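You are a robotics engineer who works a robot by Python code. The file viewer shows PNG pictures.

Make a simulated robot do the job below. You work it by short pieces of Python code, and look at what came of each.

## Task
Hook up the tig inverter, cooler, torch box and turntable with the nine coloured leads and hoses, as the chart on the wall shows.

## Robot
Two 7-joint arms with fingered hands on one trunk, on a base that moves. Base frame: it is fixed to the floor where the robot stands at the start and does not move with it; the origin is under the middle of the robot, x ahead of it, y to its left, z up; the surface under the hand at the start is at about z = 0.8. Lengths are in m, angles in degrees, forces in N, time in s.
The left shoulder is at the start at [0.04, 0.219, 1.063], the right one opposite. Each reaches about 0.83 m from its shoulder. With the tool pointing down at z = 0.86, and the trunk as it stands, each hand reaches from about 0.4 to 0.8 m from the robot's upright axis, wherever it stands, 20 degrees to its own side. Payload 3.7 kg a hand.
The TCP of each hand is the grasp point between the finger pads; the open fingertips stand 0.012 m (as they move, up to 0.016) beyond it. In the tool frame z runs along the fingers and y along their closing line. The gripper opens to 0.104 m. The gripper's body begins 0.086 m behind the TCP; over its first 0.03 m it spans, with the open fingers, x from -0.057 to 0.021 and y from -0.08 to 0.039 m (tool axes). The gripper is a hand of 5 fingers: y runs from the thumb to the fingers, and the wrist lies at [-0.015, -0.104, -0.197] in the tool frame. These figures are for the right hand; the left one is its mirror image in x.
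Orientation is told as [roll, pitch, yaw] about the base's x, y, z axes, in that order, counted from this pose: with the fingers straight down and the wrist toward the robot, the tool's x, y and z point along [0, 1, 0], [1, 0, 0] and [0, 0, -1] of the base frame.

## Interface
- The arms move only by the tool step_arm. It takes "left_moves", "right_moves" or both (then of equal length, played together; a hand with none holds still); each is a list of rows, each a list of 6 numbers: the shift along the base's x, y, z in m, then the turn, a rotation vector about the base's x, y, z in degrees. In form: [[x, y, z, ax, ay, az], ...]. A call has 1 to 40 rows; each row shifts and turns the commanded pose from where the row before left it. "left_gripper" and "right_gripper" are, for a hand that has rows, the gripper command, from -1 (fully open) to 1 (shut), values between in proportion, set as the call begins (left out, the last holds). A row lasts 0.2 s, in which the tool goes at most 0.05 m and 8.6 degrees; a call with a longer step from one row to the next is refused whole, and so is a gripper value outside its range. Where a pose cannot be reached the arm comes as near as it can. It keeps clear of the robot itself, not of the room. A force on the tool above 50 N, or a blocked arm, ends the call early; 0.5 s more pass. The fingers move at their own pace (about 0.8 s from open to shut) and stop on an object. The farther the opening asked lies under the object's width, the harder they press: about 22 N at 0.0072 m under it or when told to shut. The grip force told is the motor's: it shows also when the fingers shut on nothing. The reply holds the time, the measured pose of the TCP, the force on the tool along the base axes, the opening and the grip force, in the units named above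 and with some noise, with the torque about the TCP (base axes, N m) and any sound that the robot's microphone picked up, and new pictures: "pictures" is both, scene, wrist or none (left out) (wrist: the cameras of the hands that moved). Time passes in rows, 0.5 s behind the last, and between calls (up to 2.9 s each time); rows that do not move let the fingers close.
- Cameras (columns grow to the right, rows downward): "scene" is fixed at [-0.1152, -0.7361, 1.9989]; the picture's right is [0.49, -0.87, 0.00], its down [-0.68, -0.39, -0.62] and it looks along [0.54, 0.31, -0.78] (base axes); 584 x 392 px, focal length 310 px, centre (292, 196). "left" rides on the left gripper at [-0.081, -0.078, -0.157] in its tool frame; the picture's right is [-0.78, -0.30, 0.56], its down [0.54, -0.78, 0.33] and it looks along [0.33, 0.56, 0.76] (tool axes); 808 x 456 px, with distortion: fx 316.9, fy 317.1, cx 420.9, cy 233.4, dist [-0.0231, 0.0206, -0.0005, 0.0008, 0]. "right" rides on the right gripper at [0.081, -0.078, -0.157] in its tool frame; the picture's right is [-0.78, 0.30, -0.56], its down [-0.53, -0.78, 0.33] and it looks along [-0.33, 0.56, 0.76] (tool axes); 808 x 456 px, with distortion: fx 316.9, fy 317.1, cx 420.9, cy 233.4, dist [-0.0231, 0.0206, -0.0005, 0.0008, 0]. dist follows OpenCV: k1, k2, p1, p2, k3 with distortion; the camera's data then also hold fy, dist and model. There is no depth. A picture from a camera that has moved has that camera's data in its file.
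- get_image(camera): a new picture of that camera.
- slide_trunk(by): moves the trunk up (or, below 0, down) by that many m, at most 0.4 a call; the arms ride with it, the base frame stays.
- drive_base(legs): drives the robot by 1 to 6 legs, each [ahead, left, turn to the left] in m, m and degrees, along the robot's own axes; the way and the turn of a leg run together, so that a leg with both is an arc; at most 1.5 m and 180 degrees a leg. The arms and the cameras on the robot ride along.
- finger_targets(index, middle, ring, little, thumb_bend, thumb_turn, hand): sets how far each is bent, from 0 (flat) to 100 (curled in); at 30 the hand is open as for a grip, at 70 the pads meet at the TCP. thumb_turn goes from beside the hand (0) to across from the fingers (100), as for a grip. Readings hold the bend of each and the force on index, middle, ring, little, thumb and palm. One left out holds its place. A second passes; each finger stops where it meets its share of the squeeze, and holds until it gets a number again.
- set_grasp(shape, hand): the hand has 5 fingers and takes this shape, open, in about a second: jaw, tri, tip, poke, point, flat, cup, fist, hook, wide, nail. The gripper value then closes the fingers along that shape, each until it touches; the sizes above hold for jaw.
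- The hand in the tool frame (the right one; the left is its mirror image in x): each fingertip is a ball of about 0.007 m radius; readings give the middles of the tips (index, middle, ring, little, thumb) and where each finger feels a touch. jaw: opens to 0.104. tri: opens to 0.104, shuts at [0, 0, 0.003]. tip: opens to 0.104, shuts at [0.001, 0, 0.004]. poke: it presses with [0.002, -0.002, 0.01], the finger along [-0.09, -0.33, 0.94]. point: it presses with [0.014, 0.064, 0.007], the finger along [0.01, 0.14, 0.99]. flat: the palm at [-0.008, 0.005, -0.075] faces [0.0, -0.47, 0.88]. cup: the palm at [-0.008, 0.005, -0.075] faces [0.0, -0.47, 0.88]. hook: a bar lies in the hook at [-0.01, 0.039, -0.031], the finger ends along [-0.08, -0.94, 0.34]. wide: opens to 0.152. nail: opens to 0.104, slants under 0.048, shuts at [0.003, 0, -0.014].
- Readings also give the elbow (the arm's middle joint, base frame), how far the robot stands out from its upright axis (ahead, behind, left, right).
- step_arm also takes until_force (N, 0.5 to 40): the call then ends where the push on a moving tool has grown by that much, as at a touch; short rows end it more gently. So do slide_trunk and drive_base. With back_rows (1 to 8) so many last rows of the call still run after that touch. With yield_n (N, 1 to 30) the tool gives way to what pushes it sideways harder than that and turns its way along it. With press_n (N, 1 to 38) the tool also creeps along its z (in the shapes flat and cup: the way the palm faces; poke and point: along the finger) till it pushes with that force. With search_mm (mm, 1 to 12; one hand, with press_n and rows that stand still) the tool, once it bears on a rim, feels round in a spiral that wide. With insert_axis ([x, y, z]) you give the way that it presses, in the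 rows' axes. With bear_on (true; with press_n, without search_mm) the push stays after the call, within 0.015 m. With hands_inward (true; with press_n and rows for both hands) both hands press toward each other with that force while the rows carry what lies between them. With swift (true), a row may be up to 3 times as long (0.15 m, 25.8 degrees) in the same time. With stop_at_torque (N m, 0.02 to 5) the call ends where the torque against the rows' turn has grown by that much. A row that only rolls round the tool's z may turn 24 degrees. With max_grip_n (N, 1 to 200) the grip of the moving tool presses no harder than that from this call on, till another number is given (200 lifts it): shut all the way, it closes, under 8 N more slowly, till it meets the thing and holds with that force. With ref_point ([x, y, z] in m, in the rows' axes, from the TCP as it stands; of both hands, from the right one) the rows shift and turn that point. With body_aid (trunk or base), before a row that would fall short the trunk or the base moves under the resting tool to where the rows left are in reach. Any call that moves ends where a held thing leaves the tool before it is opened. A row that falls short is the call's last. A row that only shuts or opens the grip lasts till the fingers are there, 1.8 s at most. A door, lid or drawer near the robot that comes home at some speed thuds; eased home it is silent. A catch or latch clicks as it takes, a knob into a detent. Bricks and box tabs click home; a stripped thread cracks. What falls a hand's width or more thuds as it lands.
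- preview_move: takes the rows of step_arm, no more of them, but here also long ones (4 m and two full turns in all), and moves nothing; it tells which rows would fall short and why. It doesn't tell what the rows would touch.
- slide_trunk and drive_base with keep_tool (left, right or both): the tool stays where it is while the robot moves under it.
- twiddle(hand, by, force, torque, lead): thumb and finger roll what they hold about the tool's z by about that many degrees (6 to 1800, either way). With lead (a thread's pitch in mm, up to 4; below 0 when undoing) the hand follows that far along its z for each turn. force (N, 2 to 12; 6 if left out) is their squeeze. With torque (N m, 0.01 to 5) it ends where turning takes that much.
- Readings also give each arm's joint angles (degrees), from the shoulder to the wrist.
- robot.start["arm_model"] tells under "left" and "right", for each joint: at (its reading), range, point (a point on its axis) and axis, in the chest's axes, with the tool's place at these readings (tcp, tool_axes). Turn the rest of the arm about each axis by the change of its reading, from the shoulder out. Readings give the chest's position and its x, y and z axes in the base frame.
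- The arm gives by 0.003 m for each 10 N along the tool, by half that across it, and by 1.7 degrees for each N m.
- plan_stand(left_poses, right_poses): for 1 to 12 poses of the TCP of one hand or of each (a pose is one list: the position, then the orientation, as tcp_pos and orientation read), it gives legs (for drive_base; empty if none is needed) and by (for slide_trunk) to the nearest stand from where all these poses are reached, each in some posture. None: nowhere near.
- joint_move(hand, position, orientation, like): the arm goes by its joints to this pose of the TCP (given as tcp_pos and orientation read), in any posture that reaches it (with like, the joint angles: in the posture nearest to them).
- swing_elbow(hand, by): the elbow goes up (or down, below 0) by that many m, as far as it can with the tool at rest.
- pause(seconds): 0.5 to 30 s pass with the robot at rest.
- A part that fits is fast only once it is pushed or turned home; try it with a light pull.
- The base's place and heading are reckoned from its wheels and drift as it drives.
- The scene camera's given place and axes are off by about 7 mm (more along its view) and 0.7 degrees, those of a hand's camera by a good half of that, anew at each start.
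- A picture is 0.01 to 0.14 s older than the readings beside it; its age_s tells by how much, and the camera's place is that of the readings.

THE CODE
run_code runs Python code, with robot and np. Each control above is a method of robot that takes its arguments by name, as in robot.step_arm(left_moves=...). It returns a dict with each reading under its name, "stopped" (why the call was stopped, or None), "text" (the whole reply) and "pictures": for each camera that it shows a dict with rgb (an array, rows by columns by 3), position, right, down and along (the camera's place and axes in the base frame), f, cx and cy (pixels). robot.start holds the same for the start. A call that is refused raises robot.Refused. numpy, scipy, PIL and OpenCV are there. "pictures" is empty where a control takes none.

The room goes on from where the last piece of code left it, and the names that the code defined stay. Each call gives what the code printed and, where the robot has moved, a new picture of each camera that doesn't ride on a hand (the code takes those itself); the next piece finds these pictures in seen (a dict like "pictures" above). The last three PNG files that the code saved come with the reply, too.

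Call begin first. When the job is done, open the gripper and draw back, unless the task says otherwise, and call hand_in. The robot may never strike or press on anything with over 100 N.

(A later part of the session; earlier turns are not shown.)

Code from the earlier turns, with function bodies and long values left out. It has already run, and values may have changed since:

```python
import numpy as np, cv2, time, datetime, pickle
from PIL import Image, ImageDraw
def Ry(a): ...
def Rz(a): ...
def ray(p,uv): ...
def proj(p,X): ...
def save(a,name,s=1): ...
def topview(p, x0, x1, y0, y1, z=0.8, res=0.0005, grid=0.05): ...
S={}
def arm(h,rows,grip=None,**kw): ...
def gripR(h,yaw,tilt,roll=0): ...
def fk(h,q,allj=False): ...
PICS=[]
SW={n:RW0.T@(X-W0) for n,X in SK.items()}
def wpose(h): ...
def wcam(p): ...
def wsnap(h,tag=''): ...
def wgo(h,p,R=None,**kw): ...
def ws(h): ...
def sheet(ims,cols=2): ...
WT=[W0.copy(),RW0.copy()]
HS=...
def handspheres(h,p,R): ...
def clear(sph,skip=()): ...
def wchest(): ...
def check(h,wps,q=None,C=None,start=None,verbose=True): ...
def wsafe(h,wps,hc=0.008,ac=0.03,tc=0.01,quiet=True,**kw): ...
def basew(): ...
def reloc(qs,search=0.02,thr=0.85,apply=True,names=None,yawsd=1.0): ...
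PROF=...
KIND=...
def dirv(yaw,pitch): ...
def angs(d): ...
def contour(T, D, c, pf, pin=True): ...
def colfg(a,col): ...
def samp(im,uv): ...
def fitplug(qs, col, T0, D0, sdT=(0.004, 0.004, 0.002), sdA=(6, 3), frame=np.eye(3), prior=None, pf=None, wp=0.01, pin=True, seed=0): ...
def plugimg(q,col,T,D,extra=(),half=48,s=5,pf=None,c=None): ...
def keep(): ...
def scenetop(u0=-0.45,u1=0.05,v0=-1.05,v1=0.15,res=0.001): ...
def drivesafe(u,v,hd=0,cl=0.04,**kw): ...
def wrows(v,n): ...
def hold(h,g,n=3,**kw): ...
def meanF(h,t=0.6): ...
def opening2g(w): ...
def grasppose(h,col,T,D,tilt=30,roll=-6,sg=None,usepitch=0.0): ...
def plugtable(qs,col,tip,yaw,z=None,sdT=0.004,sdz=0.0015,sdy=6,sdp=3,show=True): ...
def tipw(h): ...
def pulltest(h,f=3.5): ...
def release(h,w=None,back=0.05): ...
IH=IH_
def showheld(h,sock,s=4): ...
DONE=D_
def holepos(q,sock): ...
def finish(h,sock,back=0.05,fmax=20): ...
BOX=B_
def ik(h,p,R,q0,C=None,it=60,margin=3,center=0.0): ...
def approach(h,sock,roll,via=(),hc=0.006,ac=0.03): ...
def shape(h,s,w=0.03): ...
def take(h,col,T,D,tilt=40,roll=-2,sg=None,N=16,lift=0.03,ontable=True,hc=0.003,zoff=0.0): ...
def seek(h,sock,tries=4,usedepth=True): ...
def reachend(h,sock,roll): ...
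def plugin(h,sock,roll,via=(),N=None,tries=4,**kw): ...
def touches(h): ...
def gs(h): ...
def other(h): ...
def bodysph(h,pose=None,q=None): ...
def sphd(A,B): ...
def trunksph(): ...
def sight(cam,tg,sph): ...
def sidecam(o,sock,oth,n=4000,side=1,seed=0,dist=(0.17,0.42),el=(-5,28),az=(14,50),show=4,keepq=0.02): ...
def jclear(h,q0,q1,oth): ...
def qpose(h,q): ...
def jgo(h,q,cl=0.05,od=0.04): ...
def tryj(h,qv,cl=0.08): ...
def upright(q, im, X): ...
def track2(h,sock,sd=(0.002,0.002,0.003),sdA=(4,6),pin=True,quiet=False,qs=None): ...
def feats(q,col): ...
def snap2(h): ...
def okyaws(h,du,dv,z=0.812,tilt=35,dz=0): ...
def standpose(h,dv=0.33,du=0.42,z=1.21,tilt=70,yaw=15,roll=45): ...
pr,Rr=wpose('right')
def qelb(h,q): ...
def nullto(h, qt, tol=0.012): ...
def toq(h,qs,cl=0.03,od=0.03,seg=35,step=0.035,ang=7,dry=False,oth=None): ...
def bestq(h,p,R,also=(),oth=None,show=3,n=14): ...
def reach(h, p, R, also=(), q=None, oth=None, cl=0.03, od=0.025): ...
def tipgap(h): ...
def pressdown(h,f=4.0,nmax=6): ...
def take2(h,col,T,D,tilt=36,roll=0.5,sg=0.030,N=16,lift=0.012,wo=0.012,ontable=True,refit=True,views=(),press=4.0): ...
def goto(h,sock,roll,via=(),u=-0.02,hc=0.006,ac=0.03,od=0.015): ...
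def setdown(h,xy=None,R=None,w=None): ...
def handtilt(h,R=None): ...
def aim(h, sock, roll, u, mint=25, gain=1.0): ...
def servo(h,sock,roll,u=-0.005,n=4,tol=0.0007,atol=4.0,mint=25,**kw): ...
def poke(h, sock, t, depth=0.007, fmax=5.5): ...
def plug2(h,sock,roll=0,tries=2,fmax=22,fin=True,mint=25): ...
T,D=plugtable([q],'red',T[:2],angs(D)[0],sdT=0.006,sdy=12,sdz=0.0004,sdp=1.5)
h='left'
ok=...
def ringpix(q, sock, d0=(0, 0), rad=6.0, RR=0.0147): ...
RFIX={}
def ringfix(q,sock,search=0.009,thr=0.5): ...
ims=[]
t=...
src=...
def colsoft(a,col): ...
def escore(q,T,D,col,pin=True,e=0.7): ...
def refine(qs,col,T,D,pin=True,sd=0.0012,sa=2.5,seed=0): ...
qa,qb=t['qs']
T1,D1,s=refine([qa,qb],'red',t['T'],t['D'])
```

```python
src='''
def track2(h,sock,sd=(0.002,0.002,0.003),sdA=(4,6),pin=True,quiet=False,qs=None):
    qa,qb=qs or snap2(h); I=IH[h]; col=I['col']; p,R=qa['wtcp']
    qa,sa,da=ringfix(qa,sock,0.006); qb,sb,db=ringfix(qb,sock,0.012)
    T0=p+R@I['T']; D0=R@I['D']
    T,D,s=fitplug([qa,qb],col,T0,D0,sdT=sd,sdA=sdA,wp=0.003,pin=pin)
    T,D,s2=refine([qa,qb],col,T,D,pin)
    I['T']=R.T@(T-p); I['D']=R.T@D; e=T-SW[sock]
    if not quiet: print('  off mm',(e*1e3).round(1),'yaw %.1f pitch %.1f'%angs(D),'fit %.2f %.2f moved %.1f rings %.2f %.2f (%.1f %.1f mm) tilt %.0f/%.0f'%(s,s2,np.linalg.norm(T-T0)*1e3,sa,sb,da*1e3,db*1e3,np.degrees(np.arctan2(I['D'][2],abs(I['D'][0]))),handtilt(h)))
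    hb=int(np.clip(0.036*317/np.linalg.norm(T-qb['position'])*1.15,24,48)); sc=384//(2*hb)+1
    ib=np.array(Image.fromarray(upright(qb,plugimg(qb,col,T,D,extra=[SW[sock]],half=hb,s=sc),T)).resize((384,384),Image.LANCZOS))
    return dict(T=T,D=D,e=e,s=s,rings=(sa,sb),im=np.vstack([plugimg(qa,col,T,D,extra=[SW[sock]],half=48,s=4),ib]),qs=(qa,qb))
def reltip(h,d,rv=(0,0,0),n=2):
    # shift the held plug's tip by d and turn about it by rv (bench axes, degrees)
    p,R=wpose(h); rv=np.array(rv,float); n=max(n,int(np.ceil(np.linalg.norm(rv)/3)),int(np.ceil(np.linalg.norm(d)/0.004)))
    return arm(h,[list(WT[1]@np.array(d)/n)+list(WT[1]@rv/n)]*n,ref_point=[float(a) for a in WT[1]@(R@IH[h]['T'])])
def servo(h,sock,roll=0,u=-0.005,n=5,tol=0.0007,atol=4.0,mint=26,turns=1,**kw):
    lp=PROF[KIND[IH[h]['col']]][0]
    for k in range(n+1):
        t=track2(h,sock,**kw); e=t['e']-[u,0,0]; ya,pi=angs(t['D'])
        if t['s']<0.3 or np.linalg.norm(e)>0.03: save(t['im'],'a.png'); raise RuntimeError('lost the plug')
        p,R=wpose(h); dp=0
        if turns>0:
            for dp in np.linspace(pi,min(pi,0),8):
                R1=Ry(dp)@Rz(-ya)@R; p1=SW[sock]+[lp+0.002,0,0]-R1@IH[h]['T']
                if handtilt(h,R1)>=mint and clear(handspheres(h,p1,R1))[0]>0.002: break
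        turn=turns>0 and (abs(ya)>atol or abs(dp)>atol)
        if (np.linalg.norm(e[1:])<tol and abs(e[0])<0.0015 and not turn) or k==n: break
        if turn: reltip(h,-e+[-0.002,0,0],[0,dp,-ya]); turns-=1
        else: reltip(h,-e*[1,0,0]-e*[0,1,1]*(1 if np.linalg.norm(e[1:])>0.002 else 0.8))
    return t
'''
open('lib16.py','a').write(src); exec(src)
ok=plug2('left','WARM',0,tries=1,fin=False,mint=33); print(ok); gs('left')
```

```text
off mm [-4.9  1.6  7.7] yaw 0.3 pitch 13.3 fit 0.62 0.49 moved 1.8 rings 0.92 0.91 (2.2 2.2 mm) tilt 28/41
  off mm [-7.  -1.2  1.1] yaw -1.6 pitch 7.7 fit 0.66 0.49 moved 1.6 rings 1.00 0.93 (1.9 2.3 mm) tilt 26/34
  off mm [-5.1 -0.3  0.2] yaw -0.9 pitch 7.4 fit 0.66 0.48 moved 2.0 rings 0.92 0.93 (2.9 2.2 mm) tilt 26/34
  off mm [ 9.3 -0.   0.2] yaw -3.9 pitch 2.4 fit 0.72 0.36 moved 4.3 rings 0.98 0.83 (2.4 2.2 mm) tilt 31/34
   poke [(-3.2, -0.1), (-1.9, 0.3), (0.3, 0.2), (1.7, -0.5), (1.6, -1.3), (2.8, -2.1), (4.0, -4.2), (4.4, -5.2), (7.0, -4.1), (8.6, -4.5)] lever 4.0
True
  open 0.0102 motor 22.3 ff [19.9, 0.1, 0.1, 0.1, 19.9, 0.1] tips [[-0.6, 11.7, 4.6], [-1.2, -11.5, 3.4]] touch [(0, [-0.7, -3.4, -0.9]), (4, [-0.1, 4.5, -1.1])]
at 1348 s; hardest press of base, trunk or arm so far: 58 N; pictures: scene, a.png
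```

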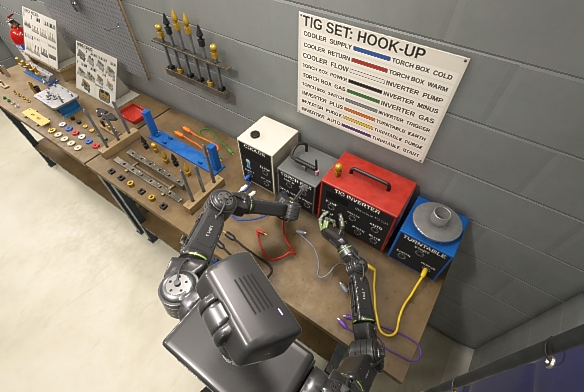

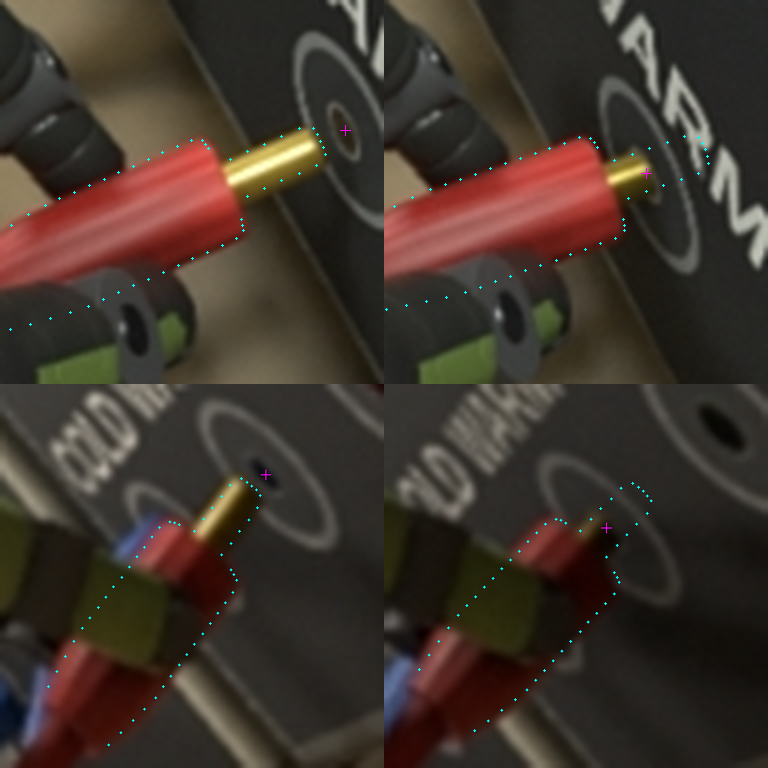

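```python
h='left'
ok,im=finish(h,'WARM',fmax=22); print(ok)
if ok:
    p,R=wpose(h); wsafe(h,[(np.array([-0.17,-0.31,0.91]),gripR(h,-5,25))],step=0.02,quiet=False)
    q=wsnap(h); save(q['rgb'],'a.png',1.5); save(scenetop(),'b.png',1.3)
```

```text
push [(8.8, -7.5), (9.0, -9.3), (10.2, -13.7), (10.7, -16.3), (13.1, -17.0), (13.2, -17.7), (14.9, -18.1), (15.3, -20.8), (16.4, -21.4), (17.6, -22.2)] side [-2.1  3.6]
NO SNAP
False
at 1356 s; hardest press of base, trunk or arm so far: 58 N; pictures: scene
```

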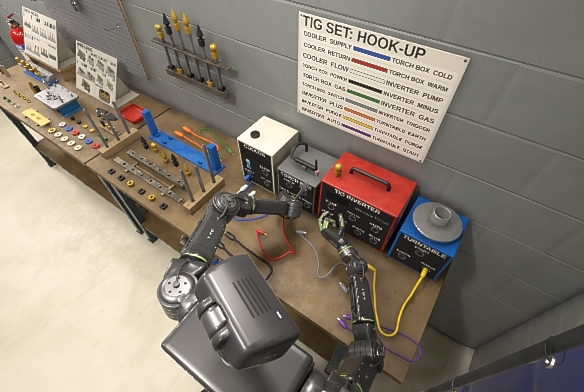

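```python
h='left'; gs(h); t=track2(h,'WARM',pin=False,sd=(0.004,0.002,0.002)); print(meanF(h))
arm(h,wrows([-0.002,0,0],3)+[[0]*6]*2); print(np.array(S[h+'_mean force'])@WT[1]); gs(h)
t2=track2(h,'WARM',pin=False,sd=(0.004,0.002,0.002)); save(sheet([t['im'],t2['im']],2),'a.png',1.3)
```

```text
open 0.0113 motor 22.1 ff [20.6, 0.0, 0.0, 0.0, 24.2, 0.0] tips [[-0.6, 11.7, 4.6], [6.0, -12.2, 2.3]] touch [(0, [-0.5, -3.2, -0.8]), (4, [0.4, 3.8, -2.1])]
  off mm [10.3 -0.6  1. ] yaw -4.4 pitch 3.1 fit 0.66 0.35 moved 7.7 rings 0.93 0.78 (2.3 2.0 mm) tilt 30/33
[-22.0319  -1.7457   4.07  ]
[-11.2758  -0.7407   3.26  ]
  open 0.0113 motor 22.5 ff [20.6, 0.0, 0.0, 0.0, 22.5, 0.0] tips [[-0.6, 11.7, 4.6], [4.8, -11.3, 1.9]] touch [(0, [-0.3, -4.0, -1.2]), (4, [0.2, 3.6, 0.3])]
  off mm [10.2 -0.6  1. ] yaw -4.1 pitch 2.5 fit 0.64 0.35 moved 0.9 rings 0.93 0.79 (2.5 1.6 mm) tilt 31/34
at 1359 s; hardest press of base, trunk or arm so far: 58 N; pictures: scene, a.png
```

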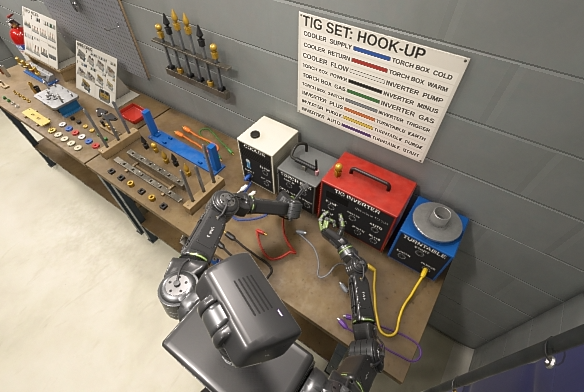

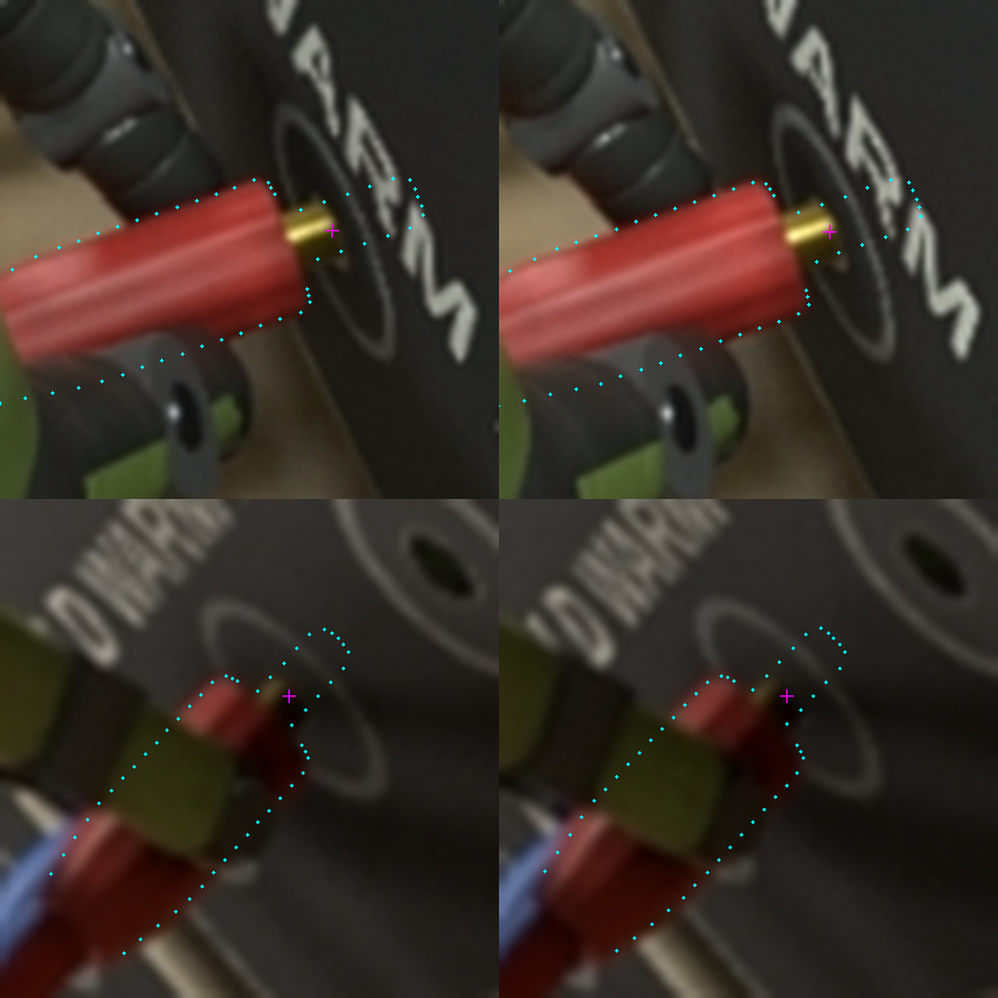

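```python
src='''
def pushhome(h,sock,fmax=22,step=0.0015,nmax=22,k=0.0004,F=None):
    lp=PROF[KIND[IH[h]['col']]][0]; out=[]; snapd=False; after=0; F=np.array(S[h+'_mean force'])@WT[1]; lat=np.zeros(2)
    for i in range(nmax):
        s=F[1:]-[0,-0.3]; d=np.clip(k*s*(np.abs(s)>0.5),-0.0012,0.0012); d=np.clip(lat+d,-0.008,0.008)-lat; lat+=d
        r=arm(h,wrows([step if np.linalg.norm(s)<2.0 else 0.0003,d[0],d[1]],1)+[[0]*6]*2); F=np.array(S[h+'_mean force'])@WT[1]; u=tipw(h)[0]
        hd=[l for l in r['text'].split('\\n') if l.startswith('heard')]
        out.append('%.1f:%s'%(u*1e3,F.round(0).astype(int).tolist())+''.join(hd))
        if hd and any(w in hd[0] for w in('snap','click')): snapd=True
        if snapd:
            after+=1
            if after>1 or F[0]<-9: break
        if F[0]<-fmax or r.get('stopped') or u>lp+0.010: break
    print('push',' '.join(out),'lat mm',(lat*1e3).round(1)); return snapd
'''
open('lib16.py','a').write(src); exec(src)
h='left'; arm(h,wrows([-0.002,-0.0007,0.0007],2)+[[0]*6]*2); print(np.array(S[h+'_mean force'])@WT[1])
ok,im=finish(h,'WARM',fmax=24); print(ok); save(im,'a.png'); gs(h)
```

```text
[-2.595   0.4094 -0.45  ]
push 9.5:[-3, 1, 0] 9.2:[-6, 0, 1] 9.7:[-8, 0, 1] 11.6:[-10, 0, 1] 11.7:[-12, 0, 0] 11.3:[-14, 0, 0] 10.7:[-17, -1, 1] 14.0:[-19, 1, 1] 13.7:[-20, 0, 1] 14.7:[-21, -1, 0] 15.0:[-21, 0, 0] 17.4:[-22, 0, 1] 17.2:[-22, -1, 0] 19.9:[-24, -1, 0] 20.0:[-27, 0, 0] lat mm [-0.7  3.9]
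NO SNAP
False
  open 0.0110 motor 22.2 ff [26.1, 0.0, 0.1, 0.1, 22.0, 0.0] tips [[-1.1, 11.7, 3.9], [10.6, -12.8, 1.8]] touch [(0, [0.6, -2.6, 2.4]), (4, [0.6, 3.9, -1.7])]
at 1370 s; hardest press of base, trunk or arm so far: 58 N; pictures: scene, a.png
```

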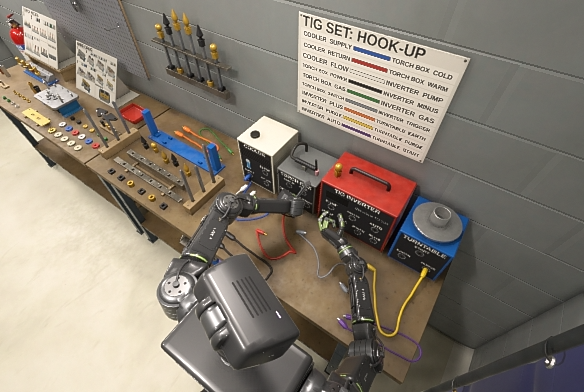

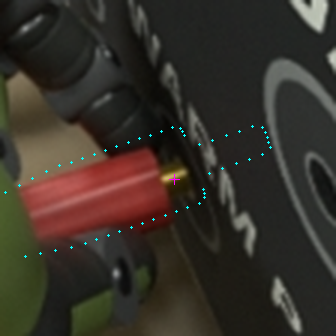

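```python
h='left'
for k in range(12):
    arm(h,wrows([-0.002,0,0],1)+[[0]*6]*2); F=np.array(S[h+'_mean force'])@WT[1]
    if F[0]>-3: break
print(k,F); gs(h)
hold(h,opening2g(0.024),3); gs(h)
I=IH[h]; p,R=wpose(h); I['T']=R.T@(SW['WARM']+[0.0103,0,0]-p); I['D']=R.T@np.array([1,0,0.])
t=track2(h,'WARM',pin=False,sd=(0.003,0.001,0.002)); save(t['im'],'a.png',1.3)
tp=np.array(S[h+'_fingertips'])[[0,4]]@R.T+p; print((tp-SW['WARM'])*1e3, t['qs'][0]['position']-wcam(PICS[t['qs'][0]['id']])['position'])
```

```text
6 [-2.5171  1.1567 -2.17  ]
  open 0.0103 motor 22.0 ff [20.9, 0.0, 0.0, 0.0, 20.0, 0.1] tips [[-1.1, 11.1, 4.4], [8.7, -12.9, 1.1]] touch [(0, [0.5, -2.3, -0.7]), (4, [0.3, 4.7, 0.1])]
  open 0.0254 motor 0.1 ff [0.1, 0.0, 0.0, 0.1, 0.1, 0.1] tips [[0.0, 19.0, 3.8], [1.1, -19.6, 3.2]] touch [(0, [-0.6, -10.2, -0.1]), (4, [7.9, 11.4, -2.0])]
  off mm [10.8 -0.3  0.3] yaw 0.1 pitch 1.3 fit 0.77 0.36 moved 1.0 rings 0.88 0.69 (2.0 0.8 mm) tilt 33/34
[[ -6.3213  19.2353   3.3387]
 [-11.522  -19.0327   3.5579]] [-0.002   0.0002 -0.0003]
at 1377 s; hardest press of base, trunk or arm so far: 58 N; pictures: scene, a.png
```

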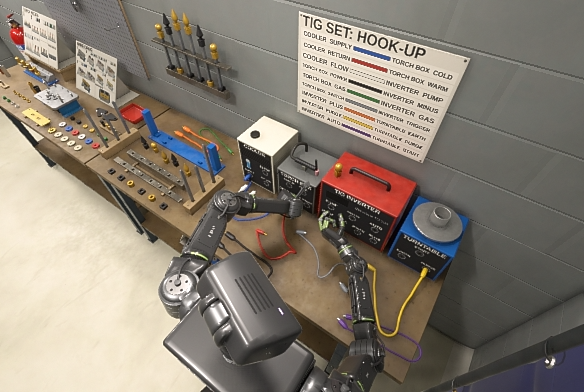

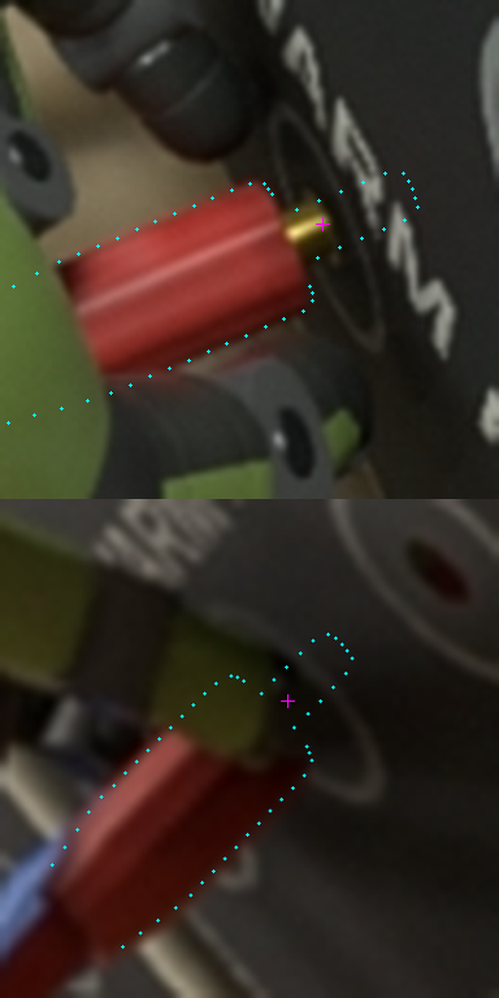

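```python
src='''
def regrip(h,sock,depth,s=0.045,tilt=34,yaw=0,roll=0,N=22,dz=-0.001,off=(0,0,0)):
    pf=PROF[KIND[IH[h]['col']]]; R=gripR(h,yaw,tilt,roll); tp=np.array(S[h+'_fingertips']); m=np.array([0,0,0.0035])
    c=SW[sock]+[depth-s,0,dz]+np.array(off); wsafe(h,[(c-R@m,R)],step=0.005,ang=3,hc=0.003,tc=-1)
    hold(h,1,4,max_grip_n=N); gs(h); p,R=wpose(h); I=IH[h]; I['T']=R.T@(SW[sock]+[depth,0,0]-p); I['D']=R.T@np.array([1,0,0.])
def wiggle(h,sock,fmax=26,f0=9,step=0.0012,amp=0.0012,nmax=24,bias=0.12):
    lp=PROF[KIND[IH[h]['col']]][0]; out=[]; F=np.array(S[h+'_mean force'])@WT[1]; lat=np.zeros(2); sg=1 if h=='left' else -1
    for i in range(nmax):
        s=F[1:]-[-sg*bias*min(F[0]+6,0),-0.3]; d=np.clip(0.0003*s*(np.abs(s)>0.5),-0.001,0.001); d=np.clip(lat+d,-0.007,0.007)-lat; lat+=d
        rows=wrows([step,d[0],d[1]],1)
        if F[0]<-f0: rows+=wrows([0,amp,0],1)+wrows([0,-amp,amp],1)+wrows([0,-amp,-amp],1)+wrows([0,amp,-amp],1)+wrows([0,0,amp],1)
        r=arm(h,rows+[[0]*6]*2); F=np.array(S[h+'_mean force'])@WT[1]; u=tipw(h)[0]; tp=np.array(S[h+'_fingertips']); p,R=wpose(h)
        hd=[l for l in r['text'].split('\\n') if l.startswith('heard')]
        out.append('%.1f:%s'%(u*1e3,F.round(0).astype(int).tolist())+''.join(hd))
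        if hd and any(w in hd[0] for w in('snap','click')): print('push',' '.join(out),'lat mm',(lat*1e3).round(1)); return True
        if F[0]<-fmax or r.get('stopped') or (p+R@tp[0])[0]>-0.013: break
    print('push',' '.join(out),'lat mm',(lat*1e3).round(1)); return False
def finish(h,sock,back=0.05,fmax=26):
    ok=wiggle(h,sock,fmax=fmax); im=showheld(h,sock,s=3)
    if not ok: print('NO SNAP'); return False,im
    if not pulltest(h): print('PULL FAILED'); return False,im
    DONE[sock]=IH[h]['col']; release(h,back=back); print('DONE',len(DONE),sock); return True,im
'''
open('lib16.py','a').write(src); exec(src)
h='left'; regrip(h,'WARM',0.0108,s=0.045,yaw=3,off=(0.002,0,0))
ok,im=finish(h,'WARM'); print(ok); save(im,'a.png'); gs(h)
```

```text
open 0.0087 motor 21.8 ff [21.4, 0.0, 0.1, 0.1, 20.9, 0.0] tips [[-1.1, 12.6, 3.9], [-0.1, -12.7, 2.5]] touch [(0, [0.6, -4.7, 0.0]), (4, [-0.2, 4.4, -0.2])]
push 11.7:[-3, 0, 0] 11.8:[-4, 0, 0] 12.4:[-7, 0, 1] 12.4:[-7, 1, 0] 12.9:[-8, 1, 0] 13.3:[-10, 0, 1] 15.6:[-9, 0, 1] 16.8:[-9, 0, 1]heard: snap lat mm [0.  1.3]
pull (u mm, N) [(15.7, -4.8), (15.5, -2.3), (15.9, -0.5), (15.7, 1.5), (15.6, 3.9)]
DONE 4 WARM
True
  open 0.0269 motor 0.0 ff [0.0, 0.0, 0.0, 0.0, 0.0, 0.0] tips [[-0.7, 20.9, 4.0], [0.1, -22.2, 3.8]] touch [(0, [0.0, -12.7, -0.3]), (4, [-2.7, 14.5, -0.6])]
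at 1396 s; hardest press of base, trunk or arm so far: 58 N; pictures: scene, a.png
```

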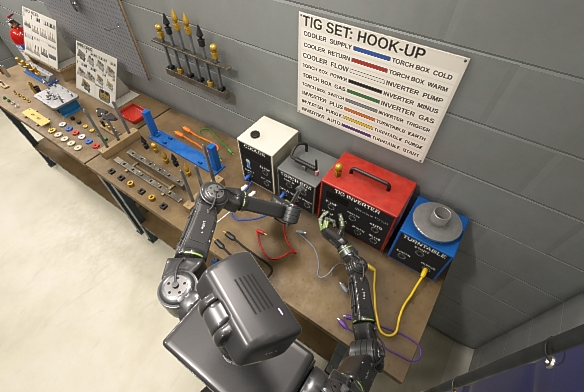

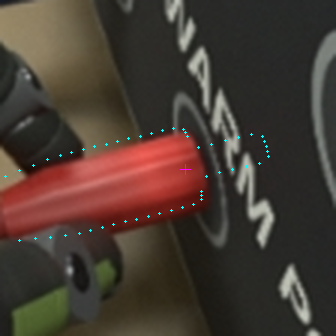

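```python
keep(); h='left'
p,R=wpose(h); wsafe(h,[(np.array([-0.19,-0.29,0.91]),gripR(h,-10,25))],step=0.02,quiet=False)
q=wsnap(h); save(q['rgb'],'a.png',1.5); save(scenetop(),'b.png',1.3); save(topview(q,-0.36,0.0,-0.50,-0.1,z=0.808,res=0.0005),'c.png')
```

```text
check left hand (0.1, 'cam', 'inv') arm (0.17, 'fore', 'inv') tip (0.088, 'tcp', 'torch') ikerr 0.000 margin 21 q2max 50 [97, 51, -125, 113, -138, 84, -16]
at 1398 s; hardest press of base, trunk or arm so far: 58 N; pictures: scene, a.png, b.png, c.png
```

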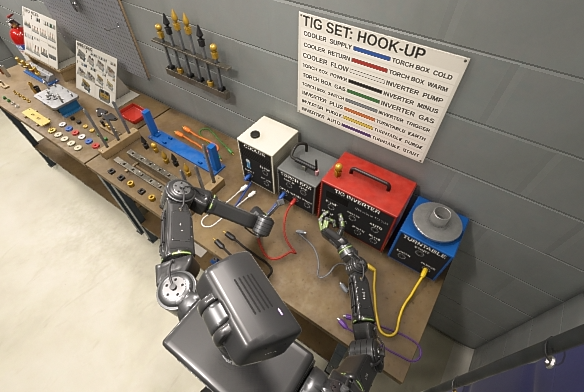

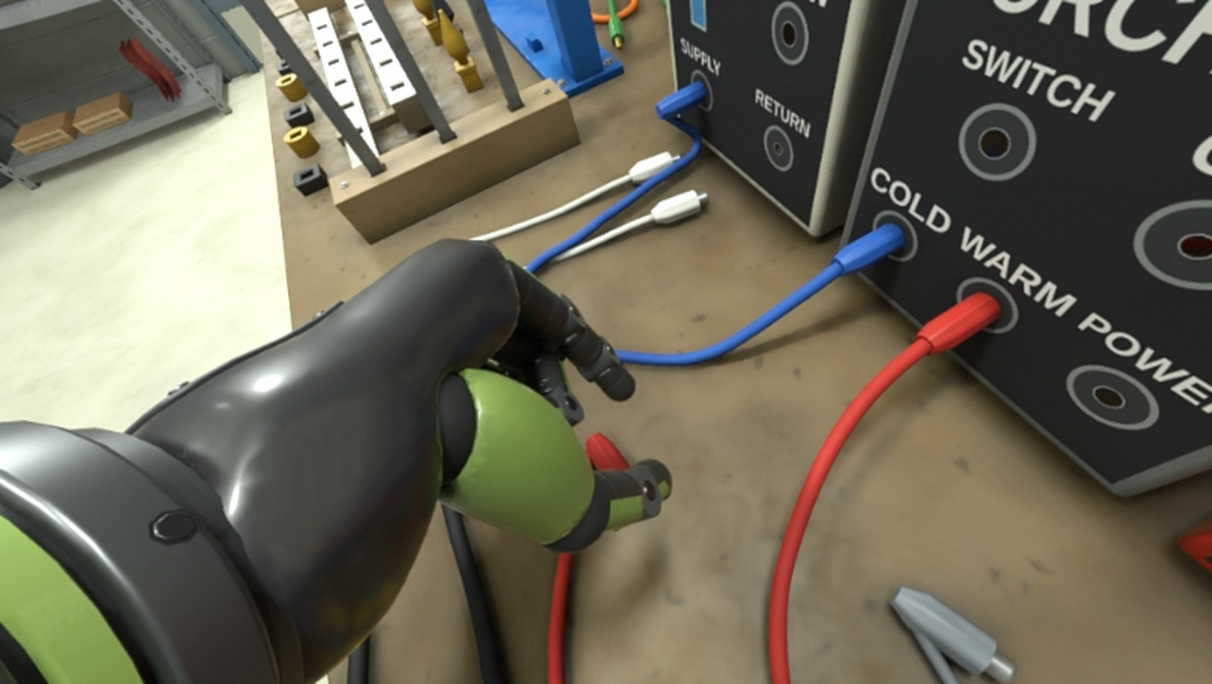

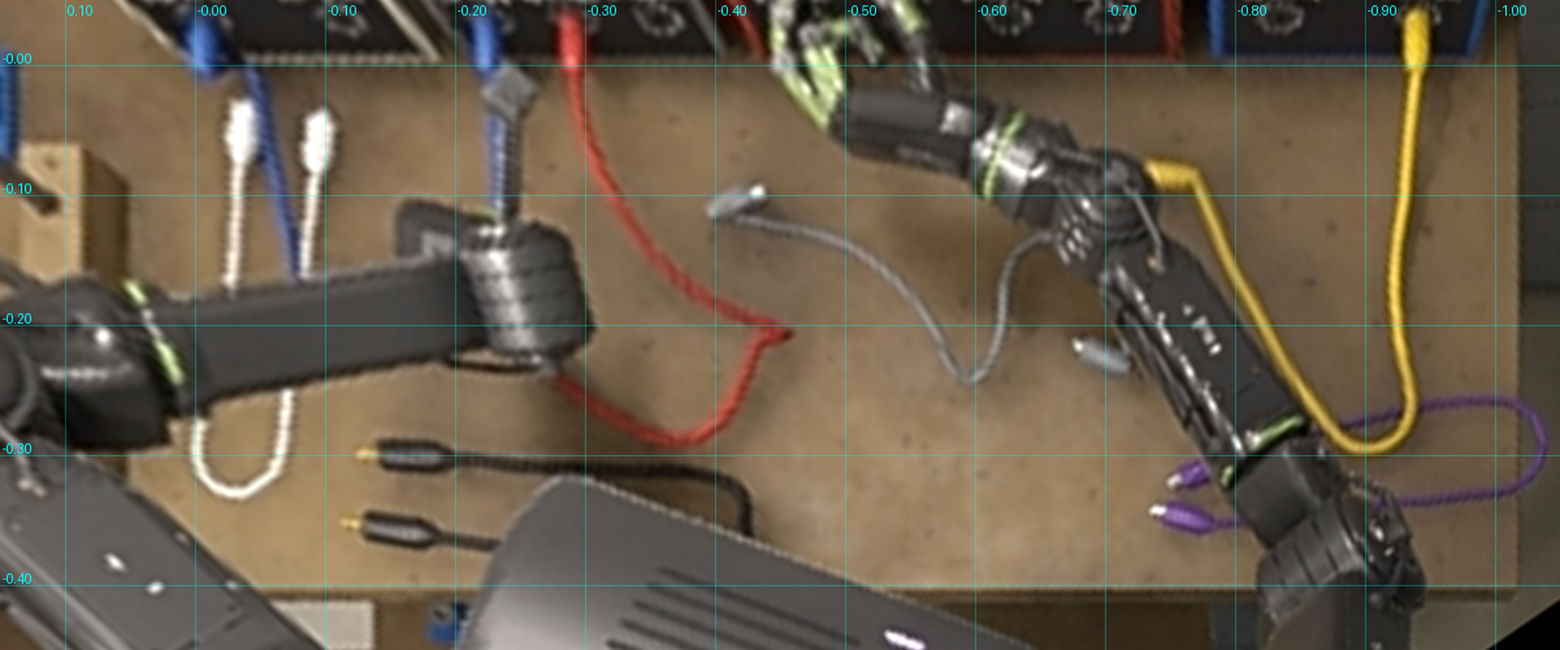

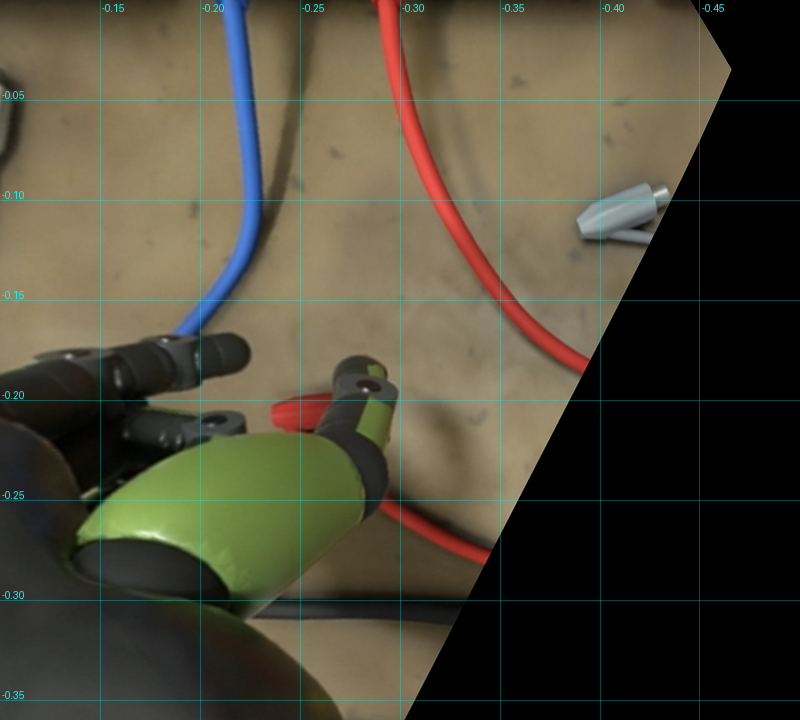

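```python
h='left'; T0=np.array([-0.201,-0.29,0.8083]); D0=dirv(-84,0)
G,R=grasppose(h,'red',T0,D0,42,0.5,0.036)
ins=[(G,R),(np.array([-0.14,-0.2,0.87]),gripR(h,-40,42)),(SW['RETURN']+[-0.05,0,0.003],gripR(h,0,42)),(SW['RETURN']+[-0.015,0,0.003],gripR(h,0,28))]
qq=bestq(h,G+[0,0.01,0.04],R,ins,bodysph('right'),show=6)
c=check(h,[(np.array([-0.2,-0.27,0.88]),gripR(h,-45,35)),(G+[0,0.01,0.04],R)]); c=check(h,ins,q=c['q'],start=(G+[0,0.01,0.04],R))
```

```text
q [5, 51, -4, 82, 94, -50, -1] margin 40 arm 0.082 other 0.214 trunk 0.084
   q [9, 61, -20, 82, 108, -39, -4] margin 43 arm 0.082 other 0.215 trunk 0.103
   q [15, 67, -32, 82, 118, -33, -8] margin 43 arm 0.082 other 0.216 trunk 0.116
   q [66, 74, -104, 82, -9, 21, 137] margin 21 arm 0.083 other 0.219 trunk 0.157
   q [23, 70, -46, 82, -51, 29, 167] margin 5 arm 0.082 other 0.219 trunk 0.159
   q [94, 68, -144, 82, -148, -24, -73] margin 1 arm 0.082 other 0.219 trunk 0.158
check left hand (0.049, 'knuck', 'table') arm (0.128, 'fore', 'table') tip (0.04, 'tcp', 'table') ikerr 0.074 margin 1 q2max 77 [-2, 44, 11, 85, -102, 57, -171]
check left hand (0.009, 'knuck', 'table') arm (0.082, 'fore', 'torch') tip (0.0, 'tcp', 'table') ikerr 0.081 margin 1 q2max 64 [82, 34, -122, 45, -122, 52, -42]
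at 1398 s; hardest press of base, trunk or arm so far: 58 N; pictures: none, as the robot has not moved
```

```python
h='left'; q0=np.array(S['left_joint angles']); print(q0)
W=[[85,45,-95,105,-138,60,-16],[60,45,-55,105,-60,50,-10],[55,45,-50,105,-10,40,-10],[55,45,-50,105,-10,-40,-10],[40,55,-45,100,60,-45,-5],[25,62,-35,98,108,-42,-4]]
toq(h,W,dry=True,cl=0.05,od=0.05)
```

```text
[  96.1   51.5 -124.2  113.4 -138.5   84.2  -16.3]
toq (0.055, 'tcp', 'inv') 0.008 [-0.09 -0.48  1.01]
Traceback (most recent call last):
  File "code172", line 3, in <module>
    toq(h,W,dry=True,cl=0.05,od=0.05)
    ~~~^^^^^^^^^^^^^^^^^^^^^^^^^^^^^^
RuntimeError: joint path too close
at 1398 s; hardest press of base, trunk or arm so far: 58 N; pictures: none, as the robot has not moved
```

```python
pr,Rr=wpose('right'); wsafe('right',[(pr+[-0.05,-0.10,0.04],Rr)],step=0.03,quiet=False); ws('right')
h='left'
W=[[90,50,-100,105,-138,50,-16],[70,50,-62,100,-90,45,-10],[60,50,-45,100,-10,40,-10],[60,50,-45,100,-10,-35,-10],[45,55,-42,100,60,-40,-5],[30,62,-40,98,108,-40,-4]]
q=q0
for q1 in W:
    b,d,Tj=jclear(h,q,q1,bodysph('right')); print(b,d,Tj[-1].round(2),qelb(h,q1).round(2)); q=q1
```

```text
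check right hand (0.042, 'cam', 'table') arm (0.015, 'upper', 'screen') tip (0.054, 'tcp', 'inv') ikerr 0.000 margin 33 q2max 28 [32, 28, -43, 90, -41, 24, -16]
Traceback (most recent call last):
  File "code173", line 1, in <module>
    pr,Rr=wpose('right'); wsafe('right',[(pr+[-0.05,-0.10,0.04],Rr)],step=0.03,quiet=False); ws('right')
                          ~~~~~^^^^^^^^^^^^^^^^^^^^^^^^^^^^^^^^^^^^^^^^^^^^^^^^^^^^^^^^^^^^
RuntimeError: too close: {'hand': (0.042, 'cam', 'table'), 'arm': (0.015, 'upper', 'screen'), 'tip': (0.054, 'tcp', 'inv'), 'err': np.float64(7.894957185532144e-06), 'margin': 33.77138266952072, 'q': array([ 31.6153,  28.2145, -43.4385,  89.6337, -40.703 ,  23.8541, -15.9772]), 'q2': np.float64(28.214455696968447)}
at 1398 s; hardest press of base, trunk or arm so far: 58 N; pictures: none, as the robot has not moved
```

```python
pr,Rr=wpose('right'); wsafe('right',[(pr+[-0.03,-0.02,0.02],Rr)],step=0.02); pl,Rl=wpose('left'); wsafe('left',[(pl+[0,0,0.05],Rl)],step=0.025)
drivesafe(-0.69,-0.52,0)
QRB=[15,12,-8,112,0,-25,20]; print(qpose('right',QRB)[0],qelb('right',QRB))
toq('right',QRB); qa=wsnap('right'); reloc([qa]); print(basew())
h='left'; q=np.array(S['left_joint angles']); print(q)
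for q1 in W:
    b,d,Tj=jclear(h,q,q1,bodysph('right')); print(b,d,Tj[-1].round(2),qelb(h,q1).round(2)); q=q1
```

```text
drive clearance (0.056, 'right cam', 'table')
base [-0.686 -0.526  0.312]
[-0.0807 -0.6939  1.0722] [-0.545  -0.801   0.9173]
toq (0.022, 'tcp', 'inv') 0.173 [-0.08 -0.69  1.07]
Traceback (most recent call last):
  File "code174", line 4, in <module>
    toq('right',QRB); qa=wsnap('right'); reloc([qa]); print(basew())
    ~~~^^^^^^^^^^^^^
RuntimeError: joint path too close
at 1402 s; hardest press of base, trunk or arm so far: 58 N; pictures: scene
```

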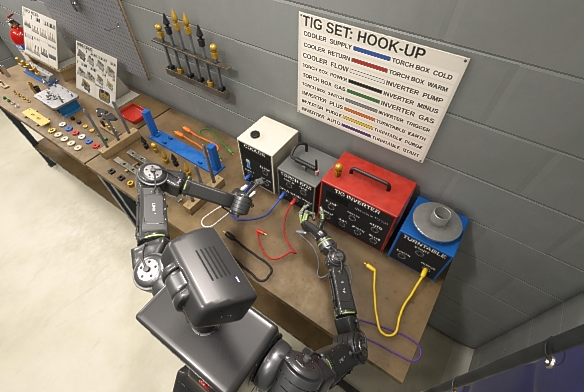

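```python
src='''
_HSC=np.array([c for n,c,r in HS]+[[0,0,-0.012]]); _HSR=np.array([r for n,c,r in HS]+[0.03])
_TU=np.linspace(0.1,1,6)[:,None]; _TF=np.linspace(0.1,0.95,7)[:,None]; _RR=np.r_[_HSR,[0.065]*6,[0.055]*7]
def mkclear(h,oth=None,load=0):
    c,Rc=wchest(); B=np.array(list(BOX.values())).reshape(-1,3,2); m=np.array([1 if h=='right' else -1,1,1]); oth=bodysph(other(h)) if oth is None else oth
    OP=np.array([s[1] for s in oth]); Or=np.array([s[2] for s in oth]); tr=trunksph(); TP=np.array([s[1] for s in tr]); Tr=np.array([s[2] for s in tr])
    keepi=np.r_[np.arange(len(_HSR)),len(_HSR)+np.arange(4,13)]; ext=np.r_[[0]*len(_HSR),[0.012]*13]
    def f(q):
        t,Rt,pts,_=fk(h,q,True); t=Rc@t+c; Rt=Rc@Rt; pts=pts@Rc.T+c
        P=np.r_[t+(_HSC*m)@Rt.T,pts[1]+(pts[3]-pts[1])*_TU,pts[3]+(pts[5]-pts[3])*_TF]
        d=np.maximum(B[None,:,:,0]-P[:,None],P[:,None]-B[None,:,:,1]); d=(np.linalg.norm(np.maximum(d,0),axis=2)+np.minimum(d.max(2),0)).min(1)-_RR-ext
        do=(np.linalg.norm(P[:,None]-OP[None],axis=2)-Or).min(1)-_RR; dt=(np.linalg.norm(P[keepi][:,None]-TP[None],axis=2)-Tr).min(1)-_RR[keepi]
        return min(d.min(),do.min()-0.01,dt.min()+0.03)
    return f
def plan(h,qg,oth=None,cl=0.055,seed=0,tmax=25):
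    f=mkclear(h,oth); q0=np.array(S[h+'_joint angles'],float); qg=np.array(qg,float); rng=np.random.default_rng(seed); Wt=np.array([1,1,0.7,0.8,0.35,0.4,0.2])
    lo=np.array([-25,-12,-125,25,-150,-105,-160.]); hi=np.array([110,76,50,134,150,105,160.]); c0,cg=f(q0),f(qg); p0,pg=fk(h,q0)[0],fk(h,qg)[0]
    def need(q):
        return min(cl,c0-0.004+0.0022*np.linalg.norm((q-q0)*Wt),cg-0.004+0.0022*np.linalg.norm((q-qg)*Wt))
    def edge(a,b):
        d=b-a
        if abs(d[4])>0.4*abs(d[5])+6 and (a[5]*b[5]<0 or min(abs(a[5]),abs(b[5]))<min(15,abs(q0[5])-1,abs(qg[5])-1)): return False
        n=int(np.ceil(np.linalg.norm(d*Wt)/3.0))+1
        return all(f(a+d*t)>=need(a+d*t) for t in rng.permutation(np.arange(1,n+1))/n)
    if edge(q0,qg): return [qg]
    A=([q0],[-1]); Bt=([qg],[-1]); t0=time.time(); sw=False; way=None
    while way is None:
        if time.time()-t0>tmax: raise RuntimeError('no way found (ends %.3f %.3f)'%(c0,cg))
        qr=rng.uniform(lo,hi) if rng.random()<0.4 else np.clip(q0+(qg-q0)*rng.random()+rng.normal(0,1,7)*[22,18,22,18,35,35,35],lo,hi)
        ds=np.linalg.norm((np.array(A[0])-qr)*Wt,axis=1); i=ds.argmin(); qn=A[0][i]+(qr-A[0][i])*min(1,25/ds[i])
        if edge(A[0][i],qn):
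            A[0].append(qn); A[1].append(i); ds=np.linalg.norm((np.array(Bt[0])-qn)*Wt,axis=1)
            for j in np.argsort(ds)[:2]:
                if edge(qn,Bt[0][j]):
                    def up(T,k):
                        o=[]
                        while k>=0: o.append(T[0][k]); k=T[1][k]
                        return o
                    way=up(A,len(A[0])-1)[::-1]+up(Bt,j); way=way[::-1] if sw else way; break
        A,Bt,sw=Bt,A,not sw
    for it in range(120):
        if len(way)<3: break
        i=rng.integers(1,len(way)-1)
        if edge(way[i-1],way[i+1]): way.pop(i); continue
        qm=way[i]+((way[i-1]+way[i+1])/2-way[i])*rng.random(7)*0.6
        if edge(way[i-1],qm) and edge(qm,way[i+1]): way[i]=qm
    return way[1:]
def moveq(h,qg,oth=None,cl=0.055,seg=28):
    qg=np.array(qg,float)
    for rep in range(4):
        way=plan(h,qg,oth,cl,seed=rep); print('   way',[np.round(q).astype(int).tolist() for q in way]); off=False
        for q1 in way:
            q0=np.array(S[h+'_joint angles']); n=int(np.ceil(np.abs((q1-q0)*[1,1,1,1,0.6,0.7,0.5]).max()/seg))
            for k in range(n):
                qa=q0+(q1-q0)*k/n; qb=q0+(q1-q0)*(k+1)/n; w=[qpose(h,qa+(qb-qa)*f) for f in(0.25,0.5,0.75,1)]
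                wsafe(h,w,step=0.04,ang=7.5,hc=0.005,ac=0.015,tc=0.005)
                nullto(h,qb,0.03 if k<n-1 else 0.015); dq=np.array(S[h+'_joint angles'])-qb
                if abs(qb[5])>15 and np.abs(dq).max()>45: off=True; print('   off the way',np.round(dq)); break
            if off: break
        if not off: break
    ws(h)
def reach(h,p,R,also=(),q=None,oth=None,cl=0.055):
    oth=oth or bodysph(other(h)); q=bestq(h,p,R,also,oth,show=1) if q is None else ik(h,p,R,np.array(q,float),wchest())[0]
    moveq(h,q,oth,cl); wgo(h,p,R,step=0.02)
'''
open('lib16.py','a').write(src); exec(src)
QRB=[10,14,-8,122,0,-35,20]; print(qpose('right',QRB)[0],qelb('right',QRB)); t0=time.time()
moveq('right',QRB); qa=wsnap('right'); reloc([qa]); print(basew(),time.time()-t0)
G,R=grasppose('left','red',T0,D0,42,0.5,0.036)
qq=ik('left',G+[0,0.01,0.045],R,np.array([9,55,-20,90,108,-39,-4.]),wchest())[0]; print(qq)
way=plan('left',qq); q=np.array(S['left_joint angles'])
for q1 in way:
    b,d,Tj=jclear('left',q,q1,bodysph('right')); print(np.round(q1),b,d,Tj[-1].round(2),qelb('left',q1).round(2)); q=q1
print(time.time()-t0)
```

```text
[-0.1224 -0.6953  1.0646] [-0.5715 -0.812   0.9122]
   way [[25, 15, -31, 100, -20, 15, -2], [10, 14, -8, 122, 0, -35, 20]]
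right w [-0.1231 -0.6968  1.0655] F [ 0.2 -1.   0.4] T [0.01, 0.01, 0.03] open 0.0286 ff [0.1, 0.0, 0.0, 0.0, 0.1, 0.0] q [10, 13, -8, 122, 0, -36, 20] elb [-0.574 -0.817  0.912]
reloc n=7 rms 0.09 px  du 0.8 dv 1.6 mm yaw 0.07 dz -0.4 ['AUTO', 'IGAS', 'IPURGE', 'MINUS', 'PUMP', 'START', 'TRIGGER']
(np.float64(-0.6866692723299966), np.float64(-0.5265823985671435), np.float64(0.24216140573213707)) 6.336564540863037
[ 13.288   61.7674 -31.4785  96.4276  86.374  -28.9103  23.8715]
[ 75.  59. -86. 115. -10.  30.   2.] (0.083, 'tcp', 'table') 0.105 [-0.25 -0.49  1.1 ] [-0.47 -0.04  1.17]
[ 56.  57. -77. 116.  14. -16.  21.] (0.14, 'tcp', 'inv') 0.117 [-0.17 -0.42  0.98] [-0.49 -0.05  1.11]
[ 35.  56. -52. 107.  62. -22.  21.] (0.092, 'tcp', 'table') 0.202 [-0.18 -0.37  0.92] [-0.53 -0.05  1.06]
[ 13.  62. -31.  96.  86. -29.  24.] (0.026, 'tcp', 'table') 0.263 [-0.2  -0.24  0.86] [-0.6  -0.03  1.06]
7.181305885314941
at 1409 s; hardest press of base, trunk or arm so far: 58 N; pictures: scene
```

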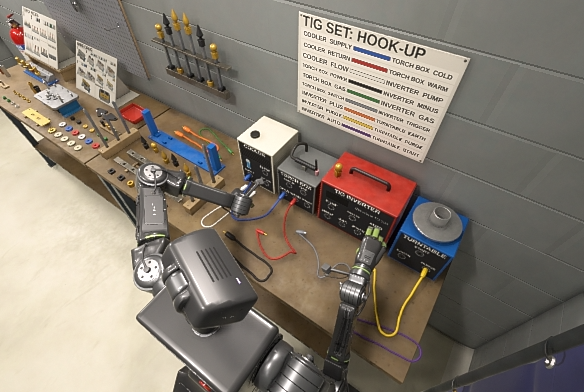

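```python
src='''
def addplugs():
    for s in DONE: BOX['p_'+s]=[-0.045,0,SW[s][1]-0.010,SW[s][1]+0.010,SW[s][2]-0.010,SW[s][2]+0.010]
'''
open('lib16.py','a').write(src); exec(src); addplugs()
h='left'; reach(h,G+[0,0.01,0.10],R,q=qq); wsafe(h,[(G+[0,0.0,0.045],R)],step=0.02); ws(h)
q=wsnap(h); T,D=plugtable([q],'red',T0[:2],-84,sdT=0.007,sdy=10,sdz=0.0005,sdp=2)
save(sheet([q['rgb'],plugimg(q,'red',T,D,half=56,s=4)],2),'a.png'); save(topview(q,-0.33,-0.1,-0.50,-0.18,z=0.808,res=0.0004),'b.png')
```

```text
way [[65, 64, -77, 111, 6, 25, 0], [28, 68, -47, 107, 34, -31, 20], [16, 67, -30, 103, 85, -32, 33]]
left w [-0.2052 -0.2428  0.9064] F [ 0.1 -0.1  0.8] T [-0.03, 0.02, 0.0] open 0.0269 ff [0.1, 0.1, 0.1, 0.0, 0.0, 0.0] q [17, 68, -32, 102, 86, -31, 32] elb [-0.596 -0.014  1.091]
left w [-0.2064 -0.2511  0.8546] F [ 0.5 -0.2 -0.2] T [-0.01, 0.0, 0.0] open 0.0269 ff [0.1, 0.0, 0.0, 0.0, 0.0, 0.1] q [14, 62, -34, 98, 84, -27, 28] elb [-0.593 -0.028  1.065]
red tip [-0.2031 -0.2935  0.8078] yaw -82.3 pitch -0.3 score 0.62
at 1431 s; hardest press of base, trunk or arm so far: 58 N; pictures: scene, a.png, b.png
```

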